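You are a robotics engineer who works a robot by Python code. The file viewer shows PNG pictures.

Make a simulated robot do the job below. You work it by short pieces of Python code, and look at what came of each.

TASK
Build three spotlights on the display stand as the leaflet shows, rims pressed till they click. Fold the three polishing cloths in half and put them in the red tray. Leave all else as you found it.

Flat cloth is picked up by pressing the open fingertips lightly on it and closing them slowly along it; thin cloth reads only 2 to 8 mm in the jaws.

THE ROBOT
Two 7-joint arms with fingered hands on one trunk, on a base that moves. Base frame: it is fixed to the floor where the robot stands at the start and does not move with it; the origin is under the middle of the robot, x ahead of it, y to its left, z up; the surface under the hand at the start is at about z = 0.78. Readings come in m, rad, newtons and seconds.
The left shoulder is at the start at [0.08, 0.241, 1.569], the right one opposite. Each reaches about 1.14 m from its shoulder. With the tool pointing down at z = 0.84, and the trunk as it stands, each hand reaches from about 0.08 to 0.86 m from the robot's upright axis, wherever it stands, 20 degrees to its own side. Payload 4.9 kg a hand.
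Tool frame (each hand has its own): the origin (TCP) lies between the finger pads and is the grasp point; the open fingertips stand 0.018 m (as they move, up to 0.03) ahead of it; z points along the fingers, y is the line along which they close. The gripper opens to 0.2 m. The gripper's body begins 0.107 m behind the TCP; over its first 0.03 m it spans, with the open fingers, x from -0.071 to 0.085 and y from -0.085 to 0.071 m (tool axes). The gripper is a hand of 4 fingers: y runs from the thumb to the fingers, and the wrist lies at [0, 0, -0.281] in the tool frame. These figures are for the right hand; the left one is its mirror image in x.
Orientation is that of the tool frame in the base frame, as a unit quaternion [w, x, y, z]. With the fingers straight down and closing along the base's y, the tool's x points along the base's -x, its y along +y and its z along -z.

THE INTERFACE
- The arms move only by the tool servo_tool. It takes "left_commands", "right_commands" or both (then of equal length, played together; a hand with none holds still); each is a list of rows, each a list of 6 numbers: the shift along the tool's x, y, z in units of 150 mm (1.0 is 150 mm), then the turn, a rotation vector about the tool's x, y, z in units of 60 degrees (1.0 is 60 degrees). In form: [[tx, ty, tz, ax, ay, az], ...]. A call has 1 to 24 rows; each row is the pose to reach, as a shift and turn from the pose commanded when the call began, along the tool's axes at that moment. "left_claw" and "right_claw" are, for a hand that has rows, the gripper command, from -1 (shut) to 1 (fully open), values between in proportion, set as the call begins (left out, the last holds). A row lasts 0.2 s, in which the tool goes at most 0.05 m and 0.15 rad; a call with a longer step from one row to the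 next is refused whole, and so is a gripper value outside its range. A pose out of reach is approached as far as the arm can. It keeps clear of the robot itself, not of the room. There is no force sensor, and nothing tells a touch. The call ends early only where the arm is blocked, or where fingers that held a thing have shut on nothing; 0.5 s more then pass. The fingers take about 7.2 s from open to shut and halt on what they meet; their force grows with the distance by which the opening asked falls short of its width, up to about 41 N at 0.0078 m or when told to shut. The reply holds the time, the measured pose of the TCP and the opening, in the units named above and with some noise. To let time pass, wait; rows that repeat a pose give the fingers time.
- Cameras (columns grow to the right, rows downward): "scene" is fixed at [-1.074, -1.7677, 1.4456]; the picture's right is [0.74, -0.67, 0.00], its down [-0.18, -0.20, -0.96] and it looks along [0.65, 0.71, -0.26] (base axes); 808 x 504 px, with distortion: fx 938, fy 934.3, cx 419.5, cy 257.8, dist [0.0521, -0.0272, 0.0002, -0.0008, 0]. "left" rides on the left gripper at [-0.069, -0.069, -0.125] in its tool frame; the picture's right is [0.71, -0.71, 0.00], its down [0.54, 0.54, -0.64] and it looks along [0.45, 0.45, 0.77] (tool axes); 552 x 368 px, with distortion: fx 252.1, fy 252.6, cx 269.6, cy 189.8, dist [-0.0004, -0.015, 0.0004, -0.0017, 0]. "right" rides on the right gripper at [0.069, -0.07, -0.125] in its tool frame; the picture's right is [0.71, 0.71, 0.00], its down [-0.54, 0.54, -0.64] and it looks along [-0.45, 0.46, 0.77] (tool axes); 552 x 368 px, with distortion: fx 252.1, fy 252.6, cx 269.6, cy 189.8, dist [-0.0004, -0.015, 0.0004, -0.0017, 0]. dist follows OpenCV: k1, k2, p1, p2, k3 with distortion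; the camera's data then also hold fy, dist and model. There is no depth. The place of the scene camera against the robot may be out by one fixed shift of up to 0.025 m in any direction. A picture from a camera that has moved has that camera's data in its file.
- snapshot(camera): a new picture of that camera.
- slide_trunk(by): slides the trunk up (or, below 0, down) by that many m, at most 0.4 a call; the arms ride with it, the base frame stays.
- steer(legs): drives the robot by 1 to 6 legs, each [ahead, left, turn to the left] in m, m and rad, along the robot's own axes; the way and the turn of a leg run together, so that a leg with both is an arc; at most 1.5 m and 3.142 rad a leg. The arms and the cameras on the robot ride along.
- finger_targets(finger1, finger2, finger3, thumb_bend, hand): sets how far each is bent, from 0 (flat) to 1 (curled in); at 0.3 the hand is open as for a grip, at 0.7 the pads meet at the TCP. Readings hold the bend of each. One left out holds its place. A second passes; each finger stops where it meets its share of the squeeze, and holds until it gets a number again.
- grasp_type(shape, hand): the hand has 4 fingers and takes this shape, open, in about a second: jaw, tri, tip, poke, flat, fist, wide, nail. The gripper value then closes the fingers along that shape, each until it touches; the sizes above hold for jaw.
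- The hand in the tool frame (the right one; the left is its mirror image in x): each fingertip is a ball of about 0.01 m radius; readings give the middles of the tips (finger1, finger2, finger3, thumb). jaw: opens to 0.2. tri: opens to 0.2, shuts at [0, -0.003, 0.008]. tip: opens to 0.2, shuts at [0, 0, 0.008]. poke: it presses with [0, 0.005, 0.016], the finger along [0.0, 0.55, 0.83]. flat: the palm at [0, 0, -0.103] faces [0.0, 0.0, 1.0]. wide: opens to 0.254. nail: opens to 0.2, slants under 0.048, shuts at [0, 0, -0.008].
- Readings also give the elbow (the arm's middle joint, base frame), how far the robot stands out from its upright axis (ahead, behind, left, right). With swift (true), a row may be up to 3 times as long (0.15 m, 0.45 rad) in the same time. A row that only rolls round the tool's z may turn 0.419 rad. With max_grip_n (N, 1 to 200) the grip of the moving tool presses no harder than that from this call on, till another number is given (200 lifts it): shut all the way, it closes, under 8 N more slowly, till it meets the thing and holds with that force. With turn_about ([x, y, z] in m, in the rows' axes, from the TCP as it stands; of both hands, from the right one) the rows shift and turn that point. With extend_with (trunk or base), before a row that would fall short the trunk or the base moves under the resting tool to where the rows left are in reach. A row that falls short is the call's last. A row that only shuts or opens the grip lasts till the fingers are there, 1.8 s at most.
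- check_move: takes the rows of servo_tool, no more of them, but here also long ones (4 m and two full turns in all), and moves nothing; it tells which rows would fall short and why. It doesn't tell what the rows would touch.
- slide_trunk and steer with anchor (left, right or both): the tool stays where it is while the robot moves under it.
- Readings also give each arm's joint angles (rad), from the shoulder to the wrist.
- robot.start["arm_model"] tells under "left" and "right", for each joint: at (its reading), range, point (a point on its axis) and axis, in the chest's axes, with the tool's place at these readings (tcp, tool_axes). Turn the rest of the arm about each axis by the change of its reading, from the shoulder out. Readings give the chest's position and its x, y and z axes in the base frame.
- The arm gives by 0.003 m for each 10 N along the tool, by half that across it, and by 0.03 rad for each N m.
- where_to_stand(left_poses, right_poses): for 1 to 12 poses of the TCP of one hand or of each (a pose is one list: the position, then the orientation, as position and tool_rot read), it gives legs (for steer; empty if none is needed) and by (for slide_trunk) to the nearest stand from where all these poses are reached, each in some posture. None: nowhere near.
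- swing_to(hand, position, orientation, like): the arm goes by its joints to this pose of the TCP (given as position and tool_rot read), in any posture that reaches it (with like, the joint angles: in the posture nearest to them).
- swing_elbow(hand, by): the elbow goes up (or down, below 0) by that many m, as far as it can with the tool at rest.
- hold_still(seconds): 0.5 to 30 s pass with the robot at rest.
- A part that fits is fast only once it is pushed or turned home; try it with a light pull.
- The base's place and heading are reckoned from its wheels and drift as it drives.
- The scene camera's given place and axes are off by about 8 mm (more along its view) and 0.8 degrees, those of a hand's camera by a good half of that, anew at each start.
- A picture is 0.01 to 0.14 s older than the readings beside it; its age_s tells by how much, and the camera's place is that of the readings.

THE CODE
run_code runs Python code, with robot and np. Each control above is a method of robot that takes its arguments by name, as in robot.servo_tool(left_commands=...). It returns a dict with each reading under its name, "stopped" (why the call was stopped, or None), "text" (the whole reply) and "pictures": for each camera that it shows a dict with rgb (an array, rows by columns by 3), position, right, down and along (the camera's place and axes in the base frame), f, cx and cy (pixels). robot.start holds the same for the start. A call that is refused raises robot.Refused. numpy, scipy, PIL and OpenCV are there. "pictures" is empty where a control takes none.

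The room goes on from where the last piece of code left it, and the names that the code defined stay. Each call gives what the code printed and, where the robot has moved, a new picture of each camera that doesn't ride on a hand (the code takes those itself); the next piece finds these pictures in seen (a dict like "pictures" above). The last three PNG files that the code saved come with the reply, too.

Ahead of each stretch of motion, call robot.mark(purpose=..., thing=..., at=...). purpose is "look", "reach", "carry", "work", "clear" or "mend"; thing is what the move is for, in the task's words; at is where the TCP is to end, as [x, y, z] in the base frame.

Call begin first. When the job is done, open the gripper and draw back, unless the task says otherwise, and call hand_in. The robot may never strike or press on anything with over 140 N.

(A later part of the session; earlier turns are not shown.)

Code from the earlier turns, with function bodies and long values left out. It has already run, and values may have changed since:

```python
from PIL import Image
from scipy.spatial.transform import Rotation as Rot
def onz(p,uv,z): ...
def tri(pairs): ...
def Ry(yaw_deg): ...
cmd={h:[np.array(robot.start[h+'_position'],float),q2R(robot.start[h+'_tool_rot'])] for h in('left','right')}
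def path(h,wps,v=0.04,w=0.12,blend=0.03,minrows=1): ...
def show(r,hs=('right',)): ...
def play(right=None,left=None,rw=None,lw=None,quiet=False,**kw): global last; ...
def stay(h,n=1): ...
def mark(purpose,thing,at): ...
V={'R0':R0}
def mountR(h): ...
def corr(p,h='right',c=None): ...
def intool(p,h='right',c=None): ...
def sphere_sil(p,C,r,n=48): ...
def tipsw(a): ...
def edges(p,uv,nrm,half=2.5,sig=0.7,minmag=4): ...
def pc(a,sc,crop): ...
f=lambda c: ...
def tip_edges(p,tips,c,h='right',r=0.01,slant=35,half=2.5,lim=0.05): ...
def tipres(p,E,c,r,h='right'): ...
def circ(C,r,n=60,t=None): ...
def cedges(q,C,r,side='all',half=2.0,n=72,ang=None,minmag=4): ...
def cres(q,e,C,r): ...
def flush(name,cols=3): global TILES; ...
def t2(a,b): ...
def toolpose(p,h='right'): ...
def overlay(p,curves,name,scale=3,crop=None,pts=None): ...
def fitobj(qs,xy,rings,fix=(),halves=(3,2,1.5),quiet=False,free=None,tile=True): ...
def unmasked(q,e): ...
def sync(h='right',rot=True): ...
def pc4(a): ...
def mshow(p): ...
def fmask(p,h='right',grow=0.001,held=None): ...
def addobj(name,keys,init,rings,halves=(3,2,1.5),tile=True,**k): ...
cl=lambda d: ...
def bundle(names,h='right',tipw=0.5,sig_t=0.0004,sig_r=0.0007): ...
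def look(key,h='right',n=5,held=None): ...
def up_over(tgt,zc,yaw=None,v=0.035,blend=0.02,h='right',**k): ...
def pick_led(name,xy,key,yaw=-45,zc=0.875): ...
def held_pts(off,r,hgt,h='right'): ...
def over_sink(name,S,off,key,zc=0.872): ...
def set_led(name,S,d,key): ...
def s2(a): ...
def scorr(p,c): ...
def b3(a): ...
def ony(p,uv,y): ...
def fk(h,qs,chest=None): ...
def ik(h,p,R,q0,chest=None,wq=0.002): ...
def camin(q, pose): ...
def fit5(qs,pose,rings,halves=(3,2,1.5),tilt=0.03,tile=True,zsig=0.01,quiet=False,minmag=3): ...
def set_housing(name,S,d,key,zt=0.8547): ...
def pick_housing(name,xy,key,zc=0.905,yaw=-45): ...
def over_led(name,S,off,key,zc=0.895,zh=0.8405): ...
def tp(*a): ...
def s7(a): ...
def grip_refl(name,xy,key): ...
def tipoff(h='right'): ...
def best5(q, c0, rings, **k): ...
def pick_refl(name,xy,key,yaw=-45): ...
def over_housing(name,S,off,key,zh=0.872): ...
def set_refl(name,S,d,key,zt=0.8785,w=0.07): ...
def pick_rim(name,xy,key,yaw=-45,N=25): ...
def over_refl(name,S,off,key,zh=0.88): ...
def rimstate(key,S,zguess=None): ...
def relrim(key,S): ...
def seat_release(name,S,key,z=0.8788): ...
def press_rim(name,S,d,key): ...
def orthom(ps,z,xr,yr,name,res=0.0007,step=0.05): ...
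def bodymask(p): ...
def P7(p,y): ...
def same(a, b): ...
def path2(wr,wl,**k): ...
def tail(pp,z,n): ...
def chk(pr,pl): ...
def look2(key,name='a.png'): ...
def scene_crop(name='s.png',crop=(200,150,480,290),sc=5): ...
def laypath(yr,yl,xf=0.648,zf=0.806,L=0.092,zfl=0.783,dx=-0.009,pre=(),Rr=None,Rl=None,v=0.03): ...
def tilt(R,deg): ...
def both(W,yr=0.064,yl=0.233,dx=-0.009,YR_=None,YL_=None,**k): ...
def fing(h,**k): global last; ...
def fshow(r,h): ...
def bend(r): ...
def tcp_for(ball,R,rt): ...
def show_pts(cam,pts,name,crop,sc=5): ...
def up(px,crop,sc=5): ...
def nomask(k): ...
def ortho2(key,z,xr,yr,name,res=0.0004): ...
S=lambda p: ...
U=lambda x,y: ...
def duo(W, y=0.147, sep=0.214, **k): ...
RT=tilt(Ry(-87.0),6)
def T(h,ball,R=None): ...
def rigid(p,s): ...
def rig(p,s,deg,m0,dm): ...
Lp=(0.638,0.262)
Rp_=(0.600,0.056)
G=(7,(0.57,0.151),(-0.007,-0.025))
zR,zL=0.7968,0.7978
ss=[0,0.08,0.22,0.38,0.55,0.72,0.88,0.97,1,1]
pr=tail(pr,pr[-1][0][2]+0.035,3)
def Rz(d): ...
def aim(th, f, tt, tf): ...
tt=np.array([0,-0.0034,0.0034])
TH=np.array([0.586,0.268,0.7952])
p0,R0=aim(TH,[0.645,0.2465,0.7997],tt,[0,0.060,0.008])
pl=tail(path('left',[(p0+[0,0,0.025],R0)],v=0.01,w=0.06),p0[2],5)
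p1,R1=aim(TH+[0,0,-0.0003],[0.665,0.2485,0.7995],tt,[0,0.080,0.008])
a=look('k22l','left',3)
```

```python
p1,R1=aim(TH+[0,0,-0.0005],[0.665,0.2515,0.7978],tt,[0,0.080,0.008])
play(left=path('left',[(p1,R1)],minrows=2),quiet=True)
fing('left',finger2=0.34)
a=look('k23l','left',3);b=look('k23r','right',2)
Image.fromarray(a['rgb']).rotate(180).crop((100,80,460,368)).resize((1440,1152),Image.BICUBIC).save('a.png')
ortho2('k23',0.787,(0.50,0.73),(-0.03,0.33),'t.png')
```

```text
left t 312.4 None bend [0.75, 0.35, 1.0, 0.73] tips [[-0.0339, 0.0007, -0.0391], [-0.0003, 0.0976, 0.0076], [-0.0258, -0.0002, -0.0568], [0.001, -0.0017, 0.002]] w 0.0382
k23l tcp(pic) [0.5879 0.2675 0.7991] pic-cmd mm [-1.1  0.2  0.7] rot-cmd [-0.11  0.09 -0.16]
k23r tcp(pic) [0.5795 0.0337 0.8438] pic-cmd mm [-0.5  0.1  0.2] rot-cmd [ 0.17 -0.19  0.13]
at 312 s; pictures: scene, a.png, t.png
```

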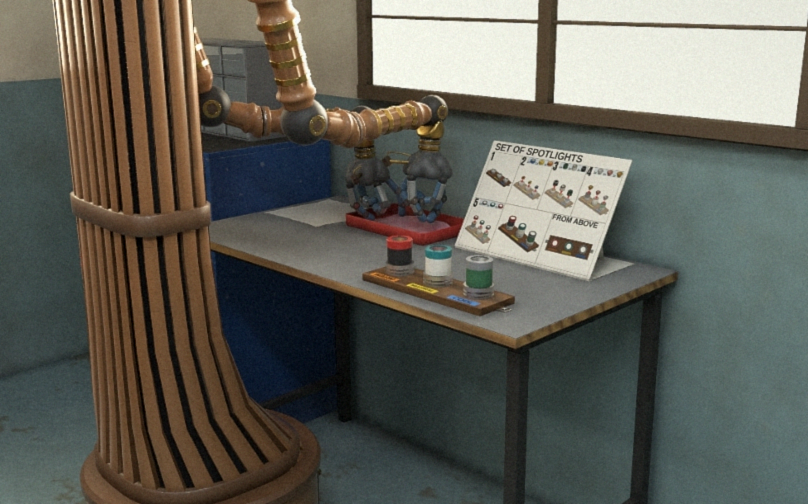

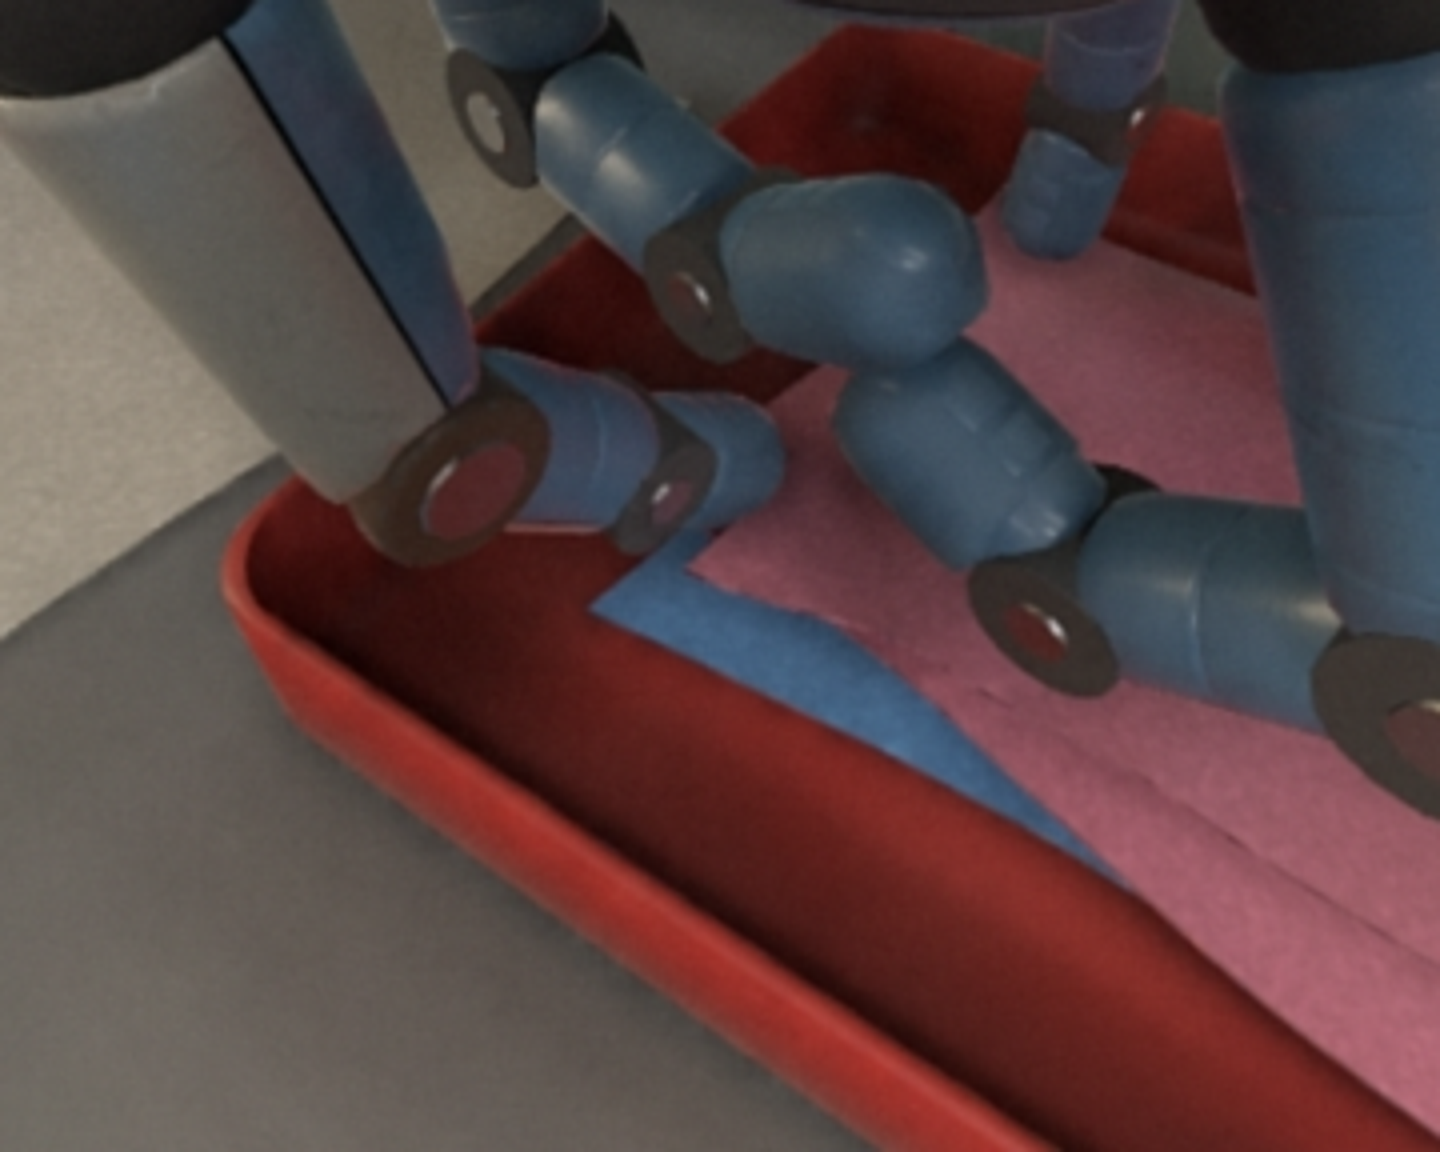

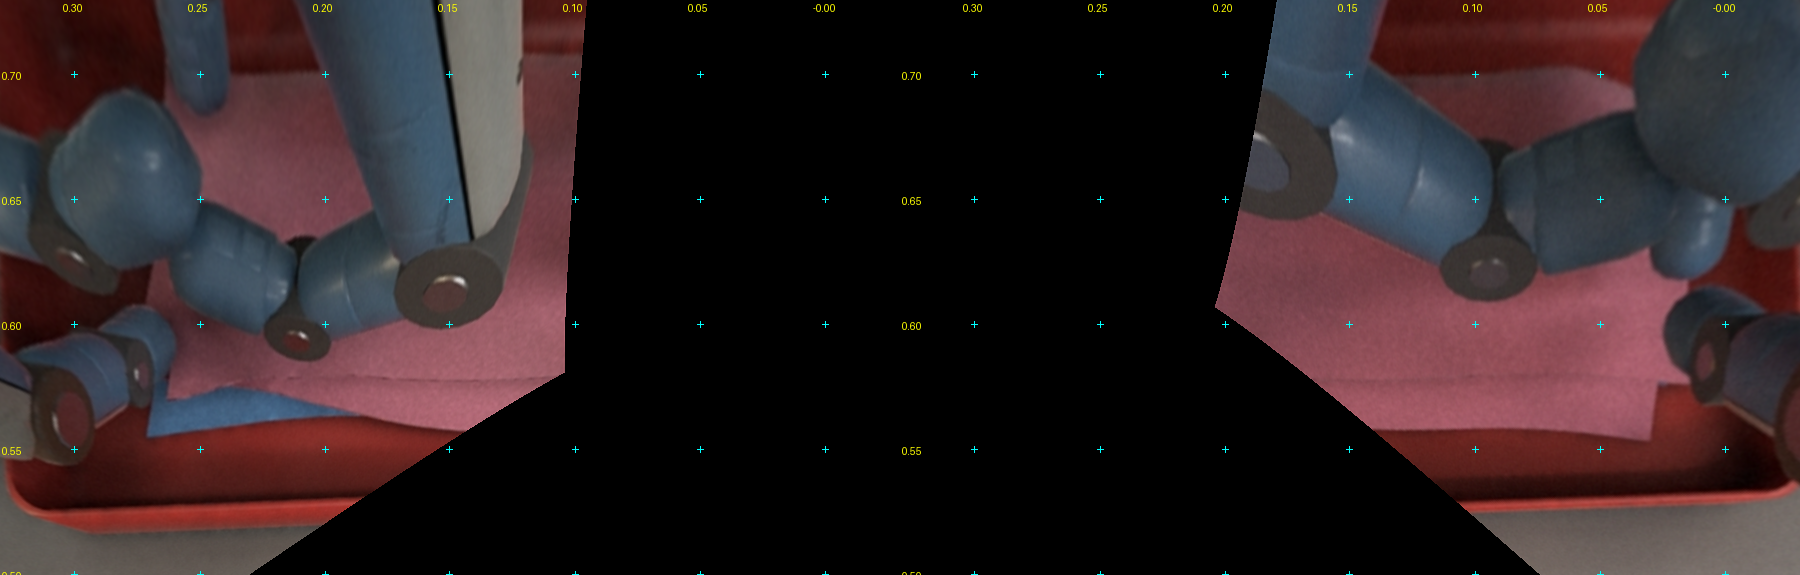

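```python
Rpin=Rz(60)@RT
pinR=T('right',[0.567,0.058,0.7935],Rpin)
tt=np.array([0,-0.002,0.0028]);TH2=np.array([0.594,0.243,0.7972])
p2,R2=aim(TH2,TH2+[0.095,-0.015,0.022],tt,[0,0.098,0.008])
mark('mend','pink polishing cloth',p2)
c=cmd['left'][0]
pr,pl=path2([(pinR+[0,0,0.03],Rpin),(pinR+[0,0,0.008],None)],[(c+[0,0,0.02],None),(p2+[0,0,0.02],R2),(p2+[0,0,0.008],None)],v=0.02,w=0.13,blend=0.008)
pr=tail(pr,pinR[2],3);pl=tail(pl,p2[2],3)
chk(pr,pl);play(right=pr,left=pl)
a,b=look2('k24','a.png')
ortho2('k24',0.787,(0.50,0.73),(-0.03,0.33),'t.png')
```

```text
every row is in reach
left fingertips at the last pose, as now bent (base frame): [[0.58, 0.211, 0.838], [0.691, 0.228, 0.82], [0.576, 0.22, 0.855], [0.595, 0.243, 0.798]]
right fingertips at the last pose, as now bent (base frame): [[0.527, 0.056, 0.845], [0.566, 0.057, 0.796], [0.535, 0.054, 0.863], [0.554, 0.034, 0.803]]
right t 315.6 pos [0.5551 0.0378 0.8065] err mm [-1.3  1.8  1.3] rot err deg [-0.02 -0.03  0.13] w 0.0398 stop None
   tips [[0.0339, -0.0003, -0.0394], [-0.0001, 0.0239, 0.0078], [0.0259, -0.0004, -0.0569], [0.0004, -0.0035, 0.0041]] bend [0.75, 0.64, 1.0, 0.73]
left t 315.6 pos [0.5948 0.2429 0.8008] err mm [-0.3  0.1  0.4] rot err deg [ 0.05  0.28 -0.04] w 0.0389 stop None
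   tips [[-0.0339, 0.0007, -0.0391], [0.0003, 0.0994, 0.0081], [-0.0258, -0.0002, -0.0568], [-0.0006, -0.0023, 0.0027]] bend [0.75, 0.34, 1.0, 0.72]
k24l tcp(pic) [0.5943 0.2429 0.8012] pic-cmd mm [-0.8  0.1  0.7] rot-cmd [-0.02  0.24 -0.06]
k24r tcp(pic) [0.5556 0.0372 0.8057] pic-cmd mm [-0.8  1.2  0.5] rot-cmd [-0.02 -0.05  0.08]
at 316 s; pictures: scene, a.png, t.png
```

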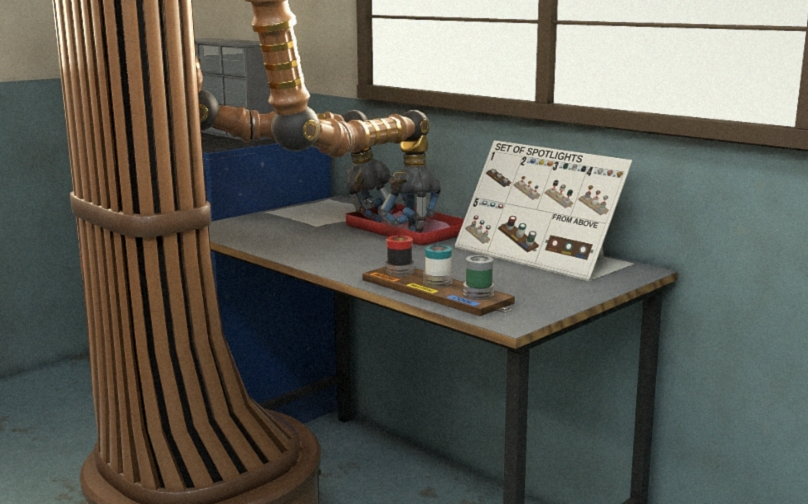

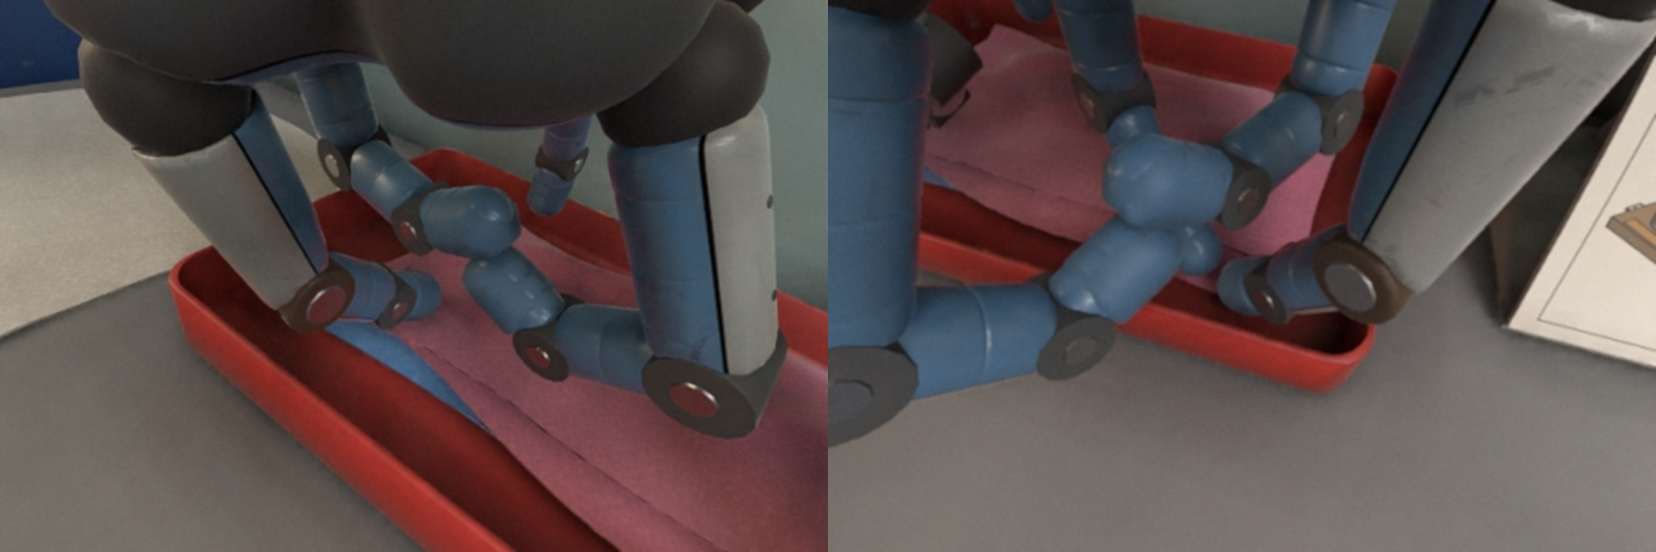

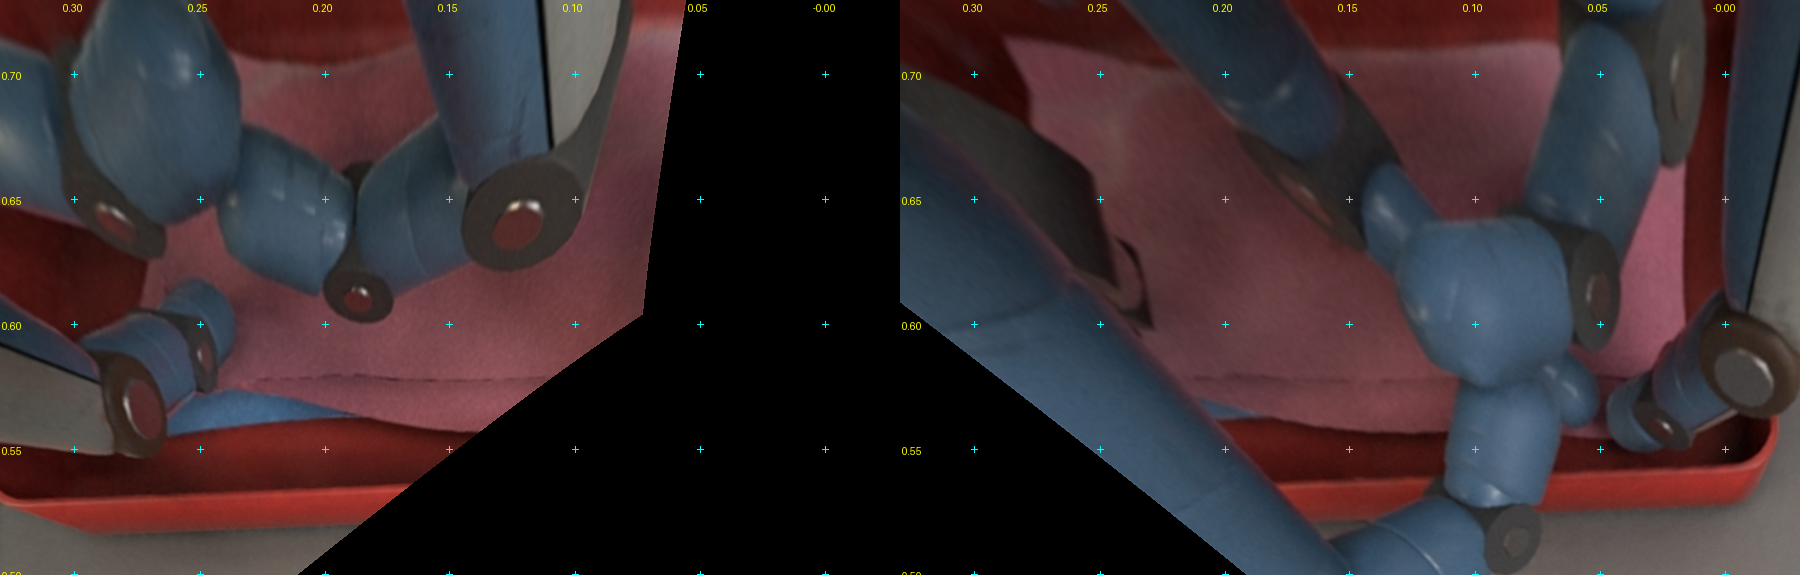

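```python
mark('mend','pink polishing cloth',p2+[0.001,0.012,0])
pinR=pinR+[0,0,-0.0028]
pl=[(p2+np.array([0.001,0.012,0])*s,R2) for s in (0,0,0.2,0.45,0.7,0.92,1)]
play(right=[(pinR,Rpin)],left=pl)
a,b=look2('k25','a.png')
ortho2('k25',0.787,(0.50,0.73),(-0.03,0.33),'t.png')
```

```text
right t 317.3 pos [0.5557 0.0374 0.805 ] err mm [-0.7  1.4  2.6] rot err deg [ 0.2  -0.08  0.12] w 0.0398 stop None
   tips [[0.0339, -0.0003, -0.0394], [-0.0001, 0.0231, 0.0063], [0.0259, -0.0004, -0.0569], [0.0004, -0.0035, 0.0041]] bend [0.75, 0.65, 1.0, 0.73]
left t 317.3 pos [0.5958 0.2552 0.8005] err mm [-0.3  0.4  0.1] rot err deg [ 0.05  0.28 -0.04] w 0.0385 stop None
   tips [[-0.0339, 0.0007, -0.0391], [0.0003, 0.0994, 0.0081], [-0.0258, -0.0002, -0.0568], [-0.0002, -0.0021, 0.0025]] bend [0.75, 0.34, 1.0, 0.73]
k25l tcp(pic) [0.5954 0.2554 0.8008] pic-cmd mm [-0.7  0.5  0.4] rot-cmd [-0.05  0.23 -0.07]
k25r tcp(pic) [0.5562 0.0368 0.8042] pic-cmd mm [-0.1  0.7  1.8] rot-cmd [ 0.14 -0.15  0.11]
at 317 s; pictures: scene, a.png, t.png
```

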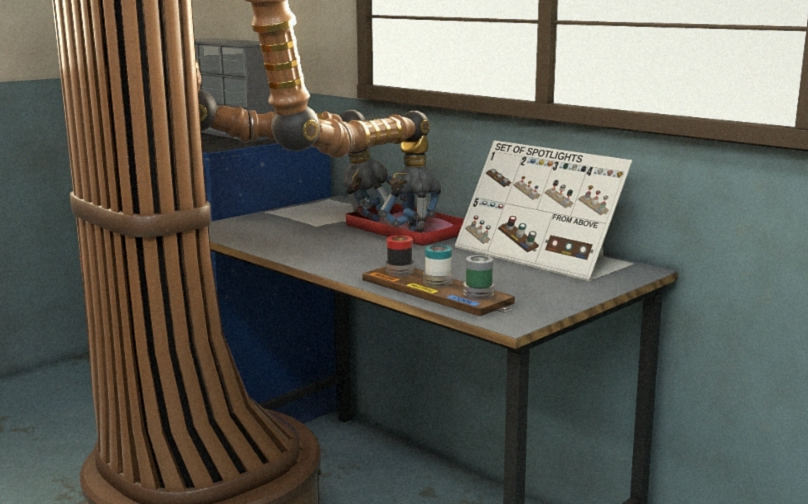

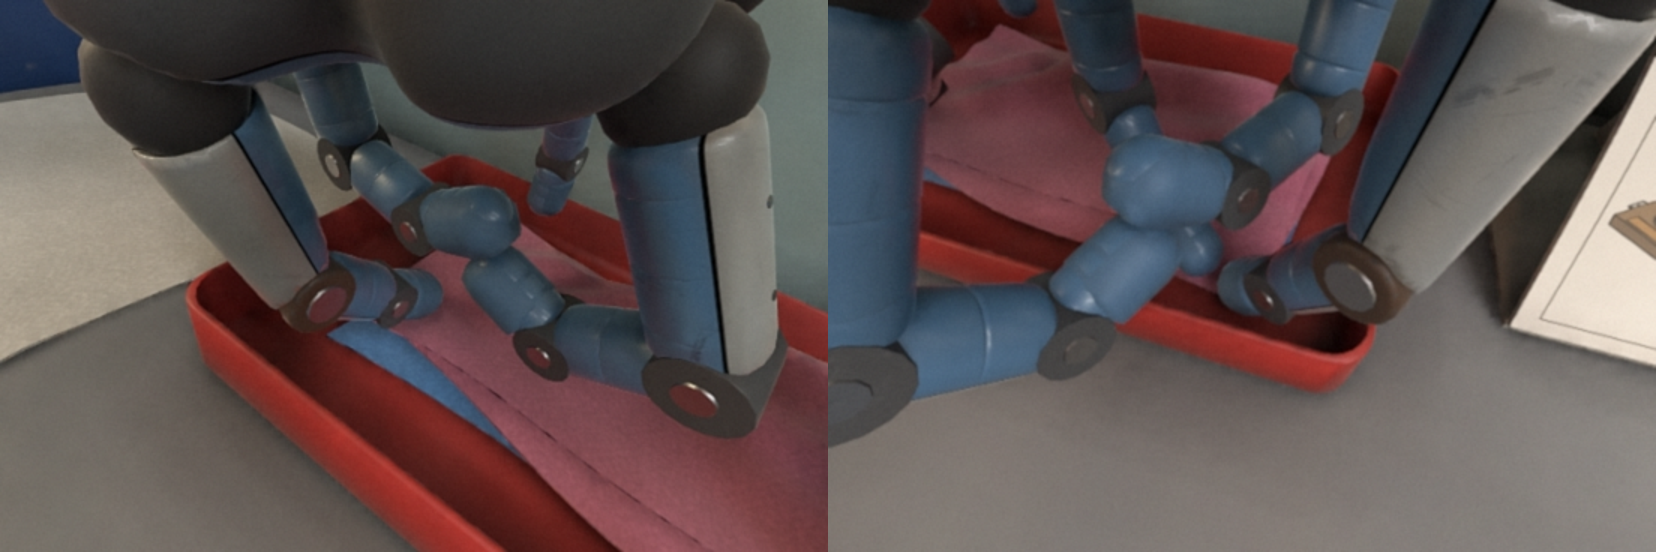

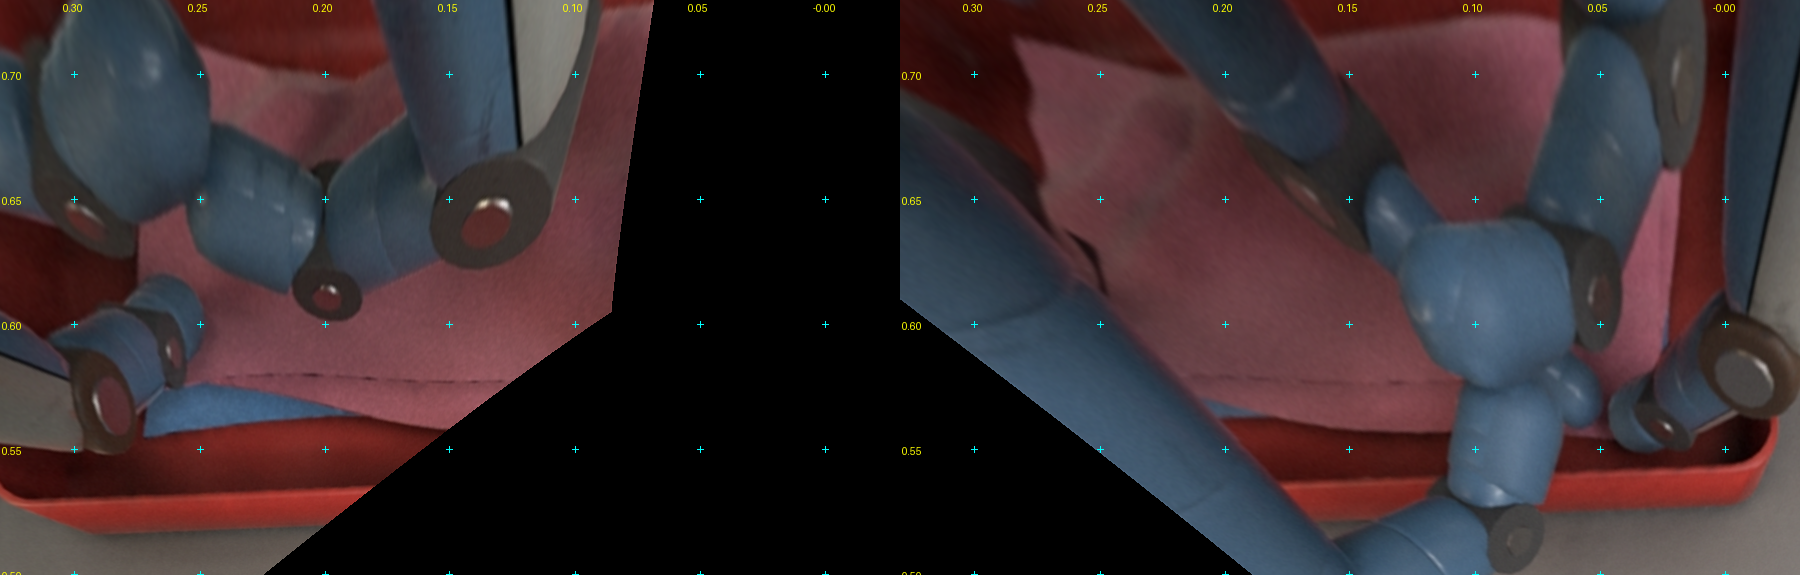

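```python
mark('clear','pink polishing cloth',[0.585,0.075,0.90])
cr,cl=cmd['right'][0],cmd['left'][0]
pr,pl=path2([(cr+[0.004,0,0.04],None),([0.60,0.085,0.90],Ry(-87))],[(cl+[0,0,0.04],None),([0.585,0.31,0.90],Ry(-87))],v=0.03,w=0.14,blend=0.02)
chk(pr,pl);play(right=pr,left=pl)
a,b=look2('k26','a.png')
ortho2('k26',0.787,(0.50,0.73),(-0.03,0.33),'t.png')
sc=scene_crop('s.png',(335,185,475,255),11)
```

```text
every row is in reach
left fingertips at the last pose, as now bent (base frame): [[0.587, 0.276, 0.939], [0.684, 0.315, 0.892], [0.586, 0.284, 0.957], [0.583, 0.31, 0.898]]
right fingertips at the last pose, as now bent (base frame): [[0.597, 0.12, 0.94], [0.622, 0.087, 0.894], [0.597, 0.112, 0.958], [0.596, 0.086, 0.897]]
right t 319.8 pos [0.5983 0.0865 0.901 ] err mm [-1.7  1.5  1. ] rot err deg [ 0.07  0.25 -0.25] w 0.0398 stop None
   tips [[0.0339, -0.0003, -0.0394], [-0.0007, 0.0247, 0.0073], [0.0259, -0.0004, -0.0569], [0.0004, -0.0035, 0.0041]] bend [0.75, 0.64, 1.0, 0.73]
left t 319.8 pos [0.5851 0.3103 0.9   ] err mm [0.1 0.3 0. ] rot err deg [-0.16 -0.   -0.  ] w 0.0391 stop None
   tips [[-0.0339, 0.0007, -0.0391], [0.0003, 0.0994, 0.0081], [-0.0258, -0.0002, -0.0568], [0.0001, -0.0033, 0.0028]] bend [0.75, 0.34, 1.0, 0.72]
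k26l tcp(pic) [0.5848 0.3104 0.9003] pic-cmd mm [-0.2  0.4  0.3] rot-cmd [-0.14  0.01 -0.04]
k26r tcp(pic) [0.5995 0.0855 0.9004] pic-cmd mm [-0.5  0.5  0.4] rot-cmd [ 0.04  0.25 -0.18]
at 320 s; pictures: scene, a.png, t.png, s.png
```

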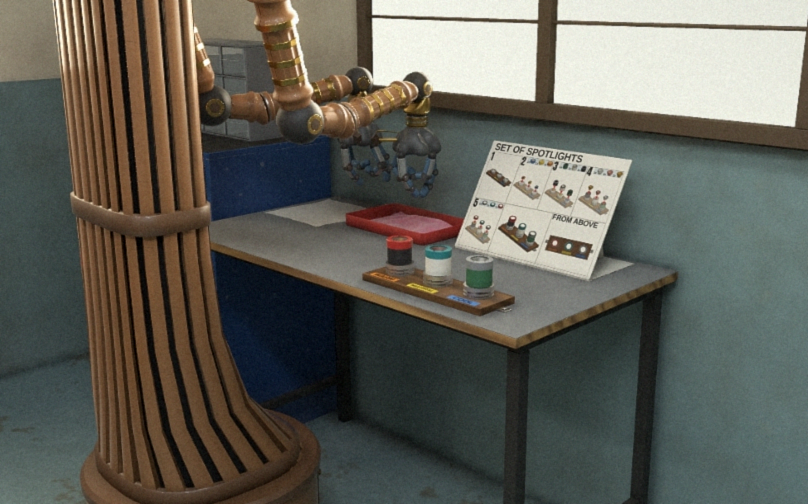

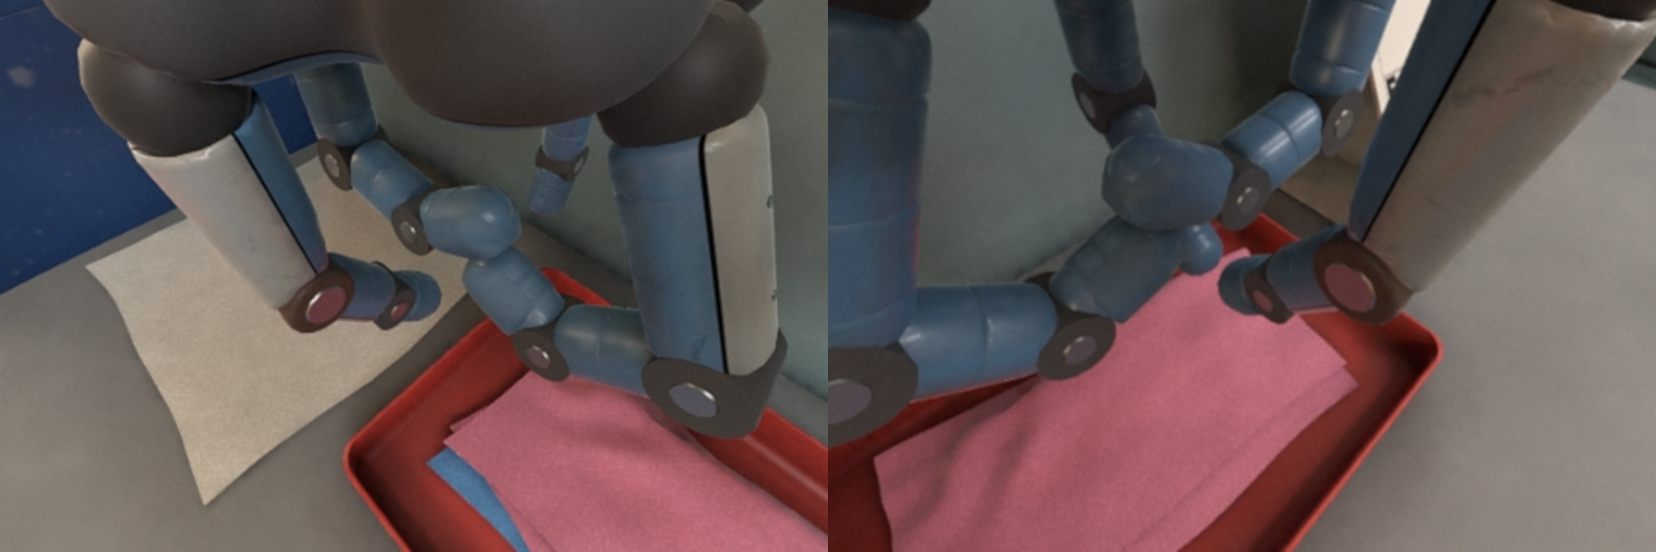

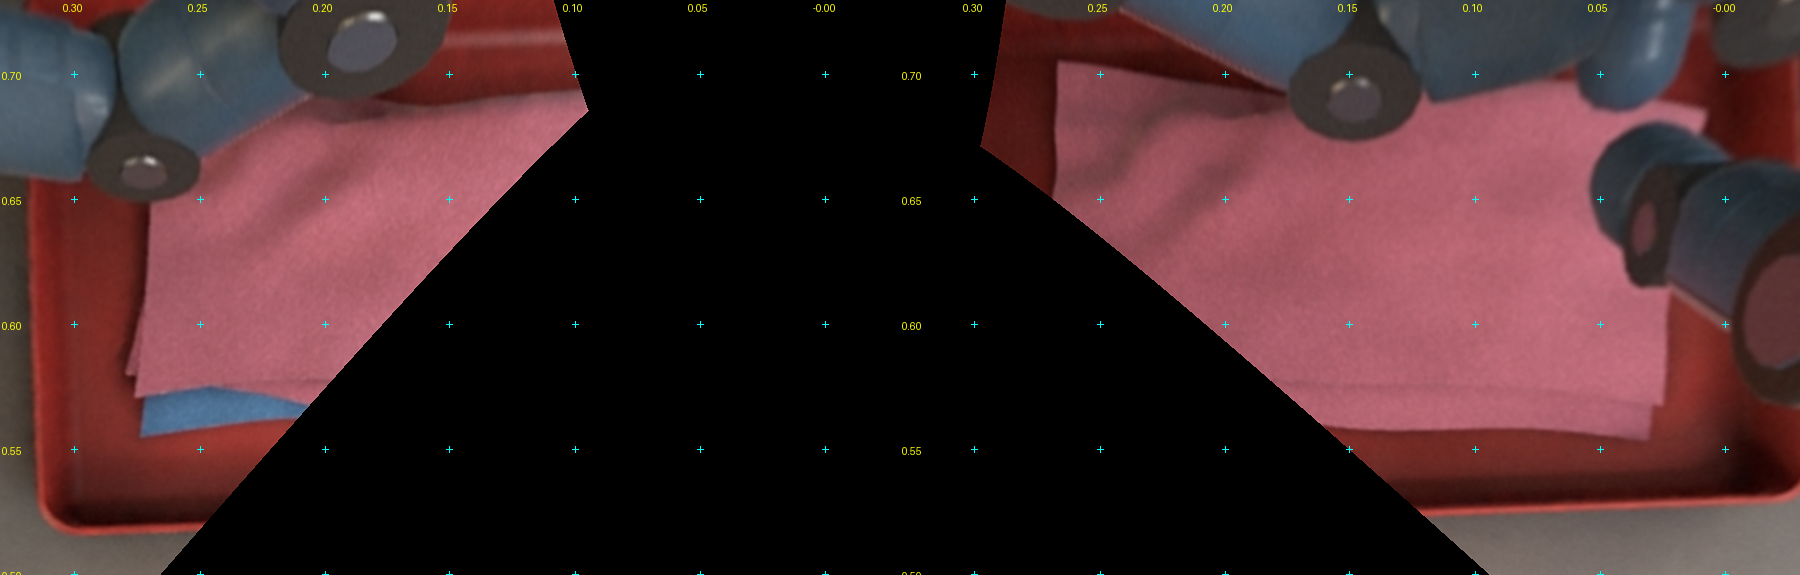

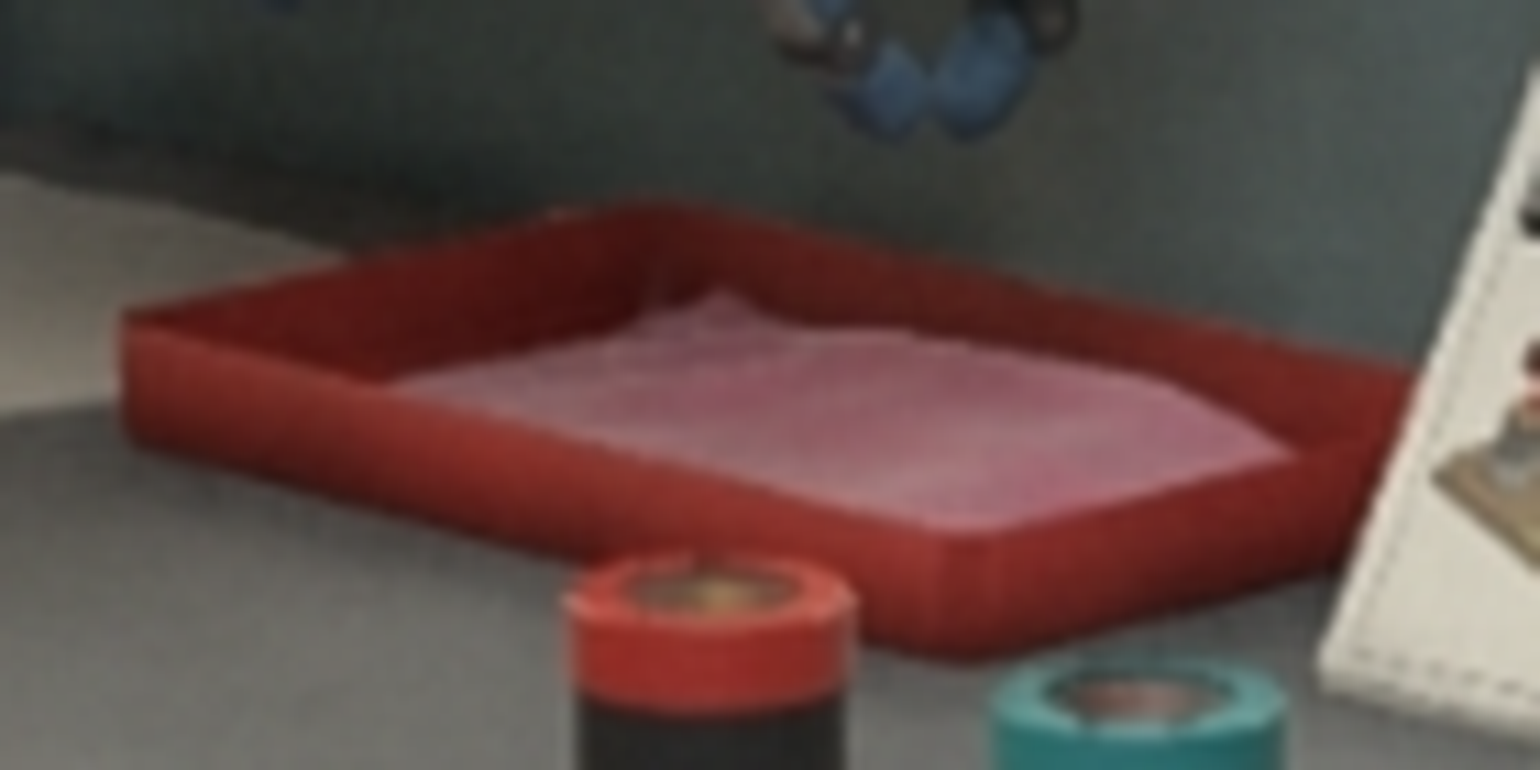

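```python
a=nomask('k26l')
im=Image.new('RGB',(1800,900))
for i,k in enumerate(('k26l','k11l','k10l')):
    q=Image.fromarray(V[k]['rgb']).rotate(180).crop((0,0,120,180)).resize((600,900),Image.BICUBIC)
    im.paste(Image.fromarray(np.clip(np.array(q).astype(float)*2,0,255).astype(np.uint8)),(600*i,0))
im.save('b.png')
sc=scene_crop('s.png',(195,120,375,240),8)
print('beige near corners',onz(a,U(84,267),0.781),onz(a,U(204,505),0.781))
```

```text
beige near corners [0.43311528 0.58989732 0.781     ] [0.44499949 0.34281658 0.781     ]
at 320 s; pictures: b.png, s.png
```

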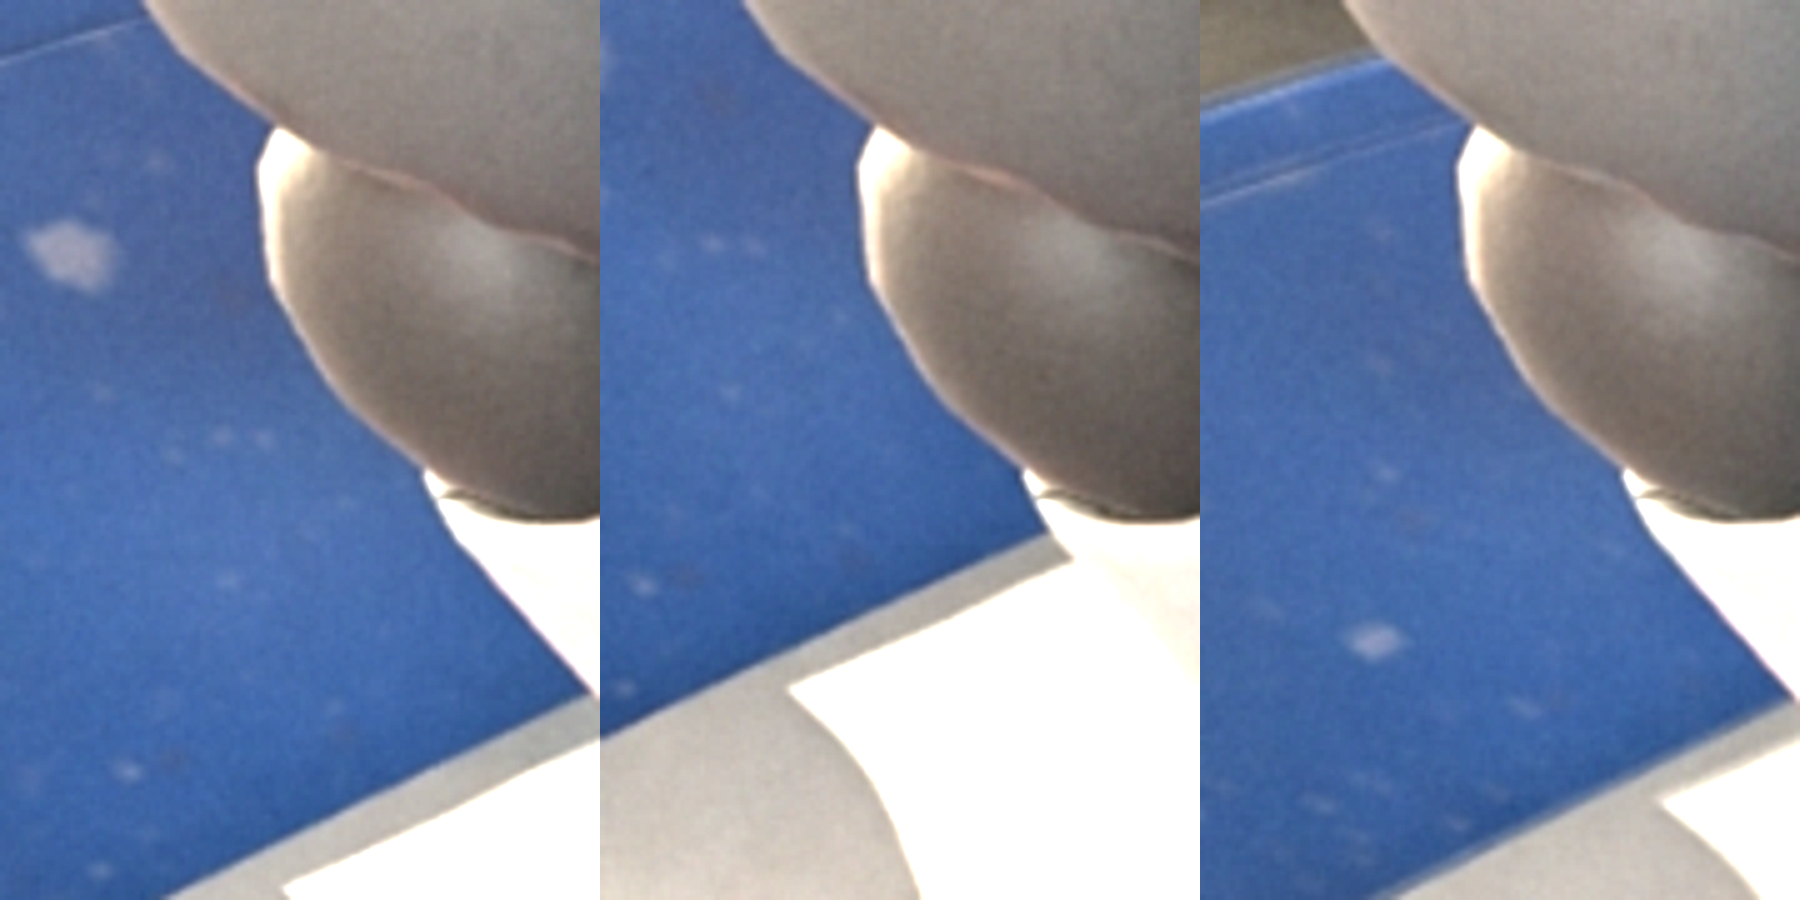

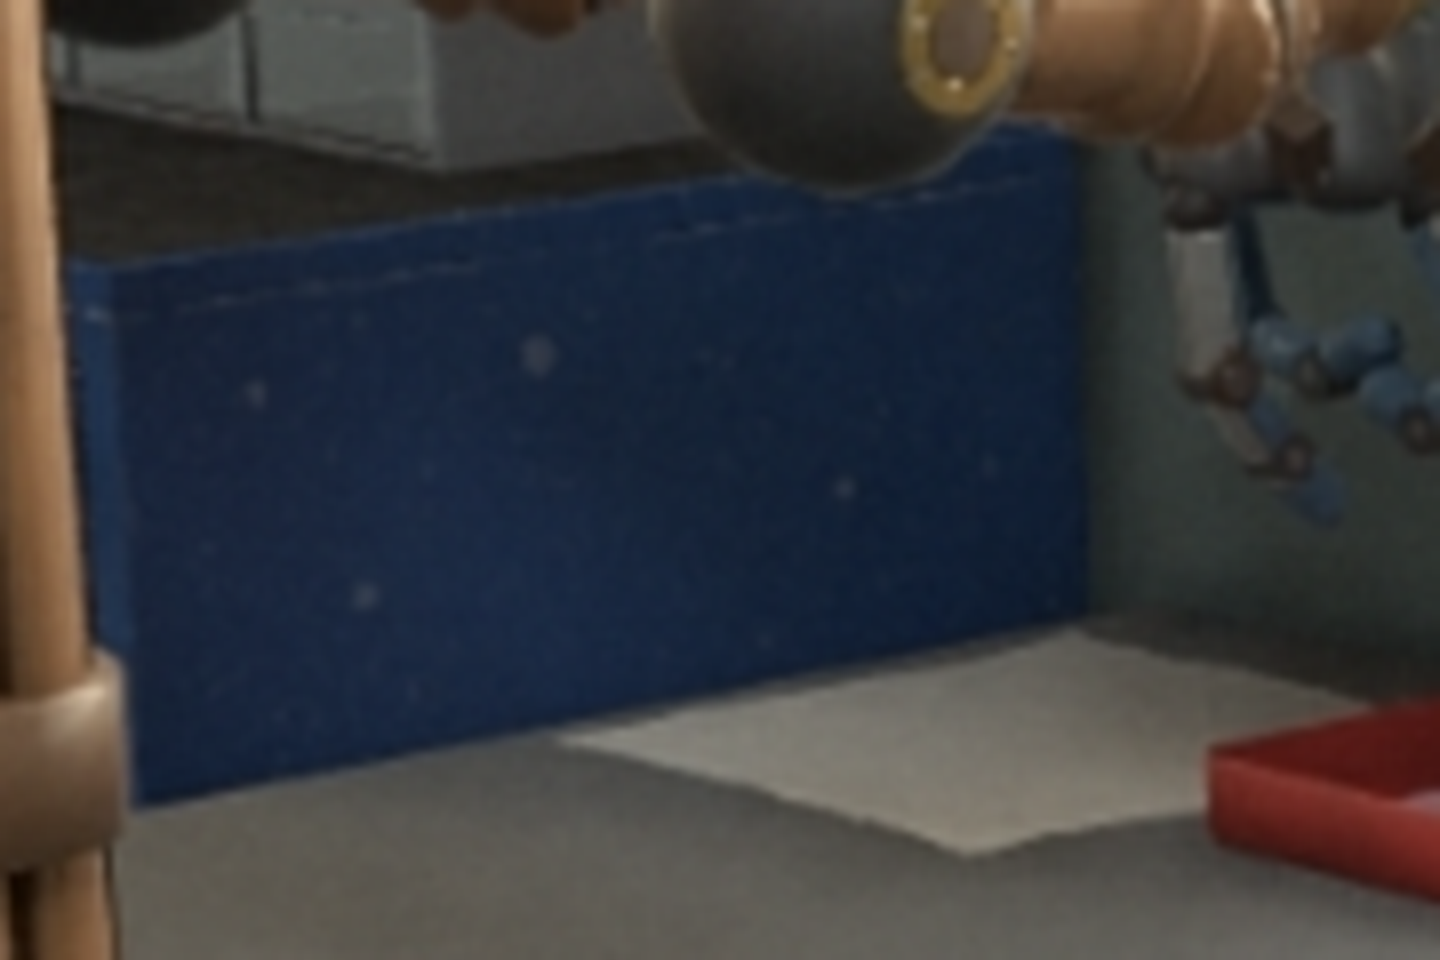

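```python
C0=(0,0,120,180);S8=lambda p: pc(p,8,(195,120))
print(tri([(nomask('k26l'),up((72,255),C0)),(sc,S8((538,355)))]))
print(tri([(nomask('k10l'),up((175,640),C0)),(sc,S8((365,596)))]))
print(tri([(nomask('s6l'),U(378,127)),(sc,S8((255,393)))]))
print(tri([(nomask('s6l'),U(428,202)),(sc,S8((365,596)))]))
print('beige far-left',onz(sc,S8((1068,630)),0.781),'near-left',onz(sc,S8((553,740)),0.781))
ims=[]
orthom([nomask('k11l')],0.781,(0.40,0.74),(0.30,0.64),'o.png',0.0004,0.05)
orthom([nomask('k9l')],0.781,(0.40,0.74),(0.30,0.64),'t.png',0.0004,0.05)
i1,i2=Image.open('o.png'),Image.open('t.png');im=Image.new('RGB',(1700,850));im.paste(i1,(0,0));im.paste(i2,(850,0));im.save('b.png')
```

```text
(array([0.48003042, 0.6469453 , 0.91622374]), [array([0.9, 1.1]), array([0.1, 0.4])])
(array([0.39461368, 0.64033933, 0.83683484]), [array([0.7, 0.5]), array([0.2, 0.3])])
(array([0.34810527, 0.63756259, 0.92074081]), [array([-3.6,  1.1]), array([-1.1,  0.2])])
(array([0.39271708, 0.64358134, 0.83645208]), [array([-2.3,  1. ]), array([-0.9,  0.3])])
beige far-left [0.70160301 0.61754325 0.781     ] near-left [0.44572346 0.59833089 0.781     ]
at 320 s; pictures: o.png, t.png, b.png
```

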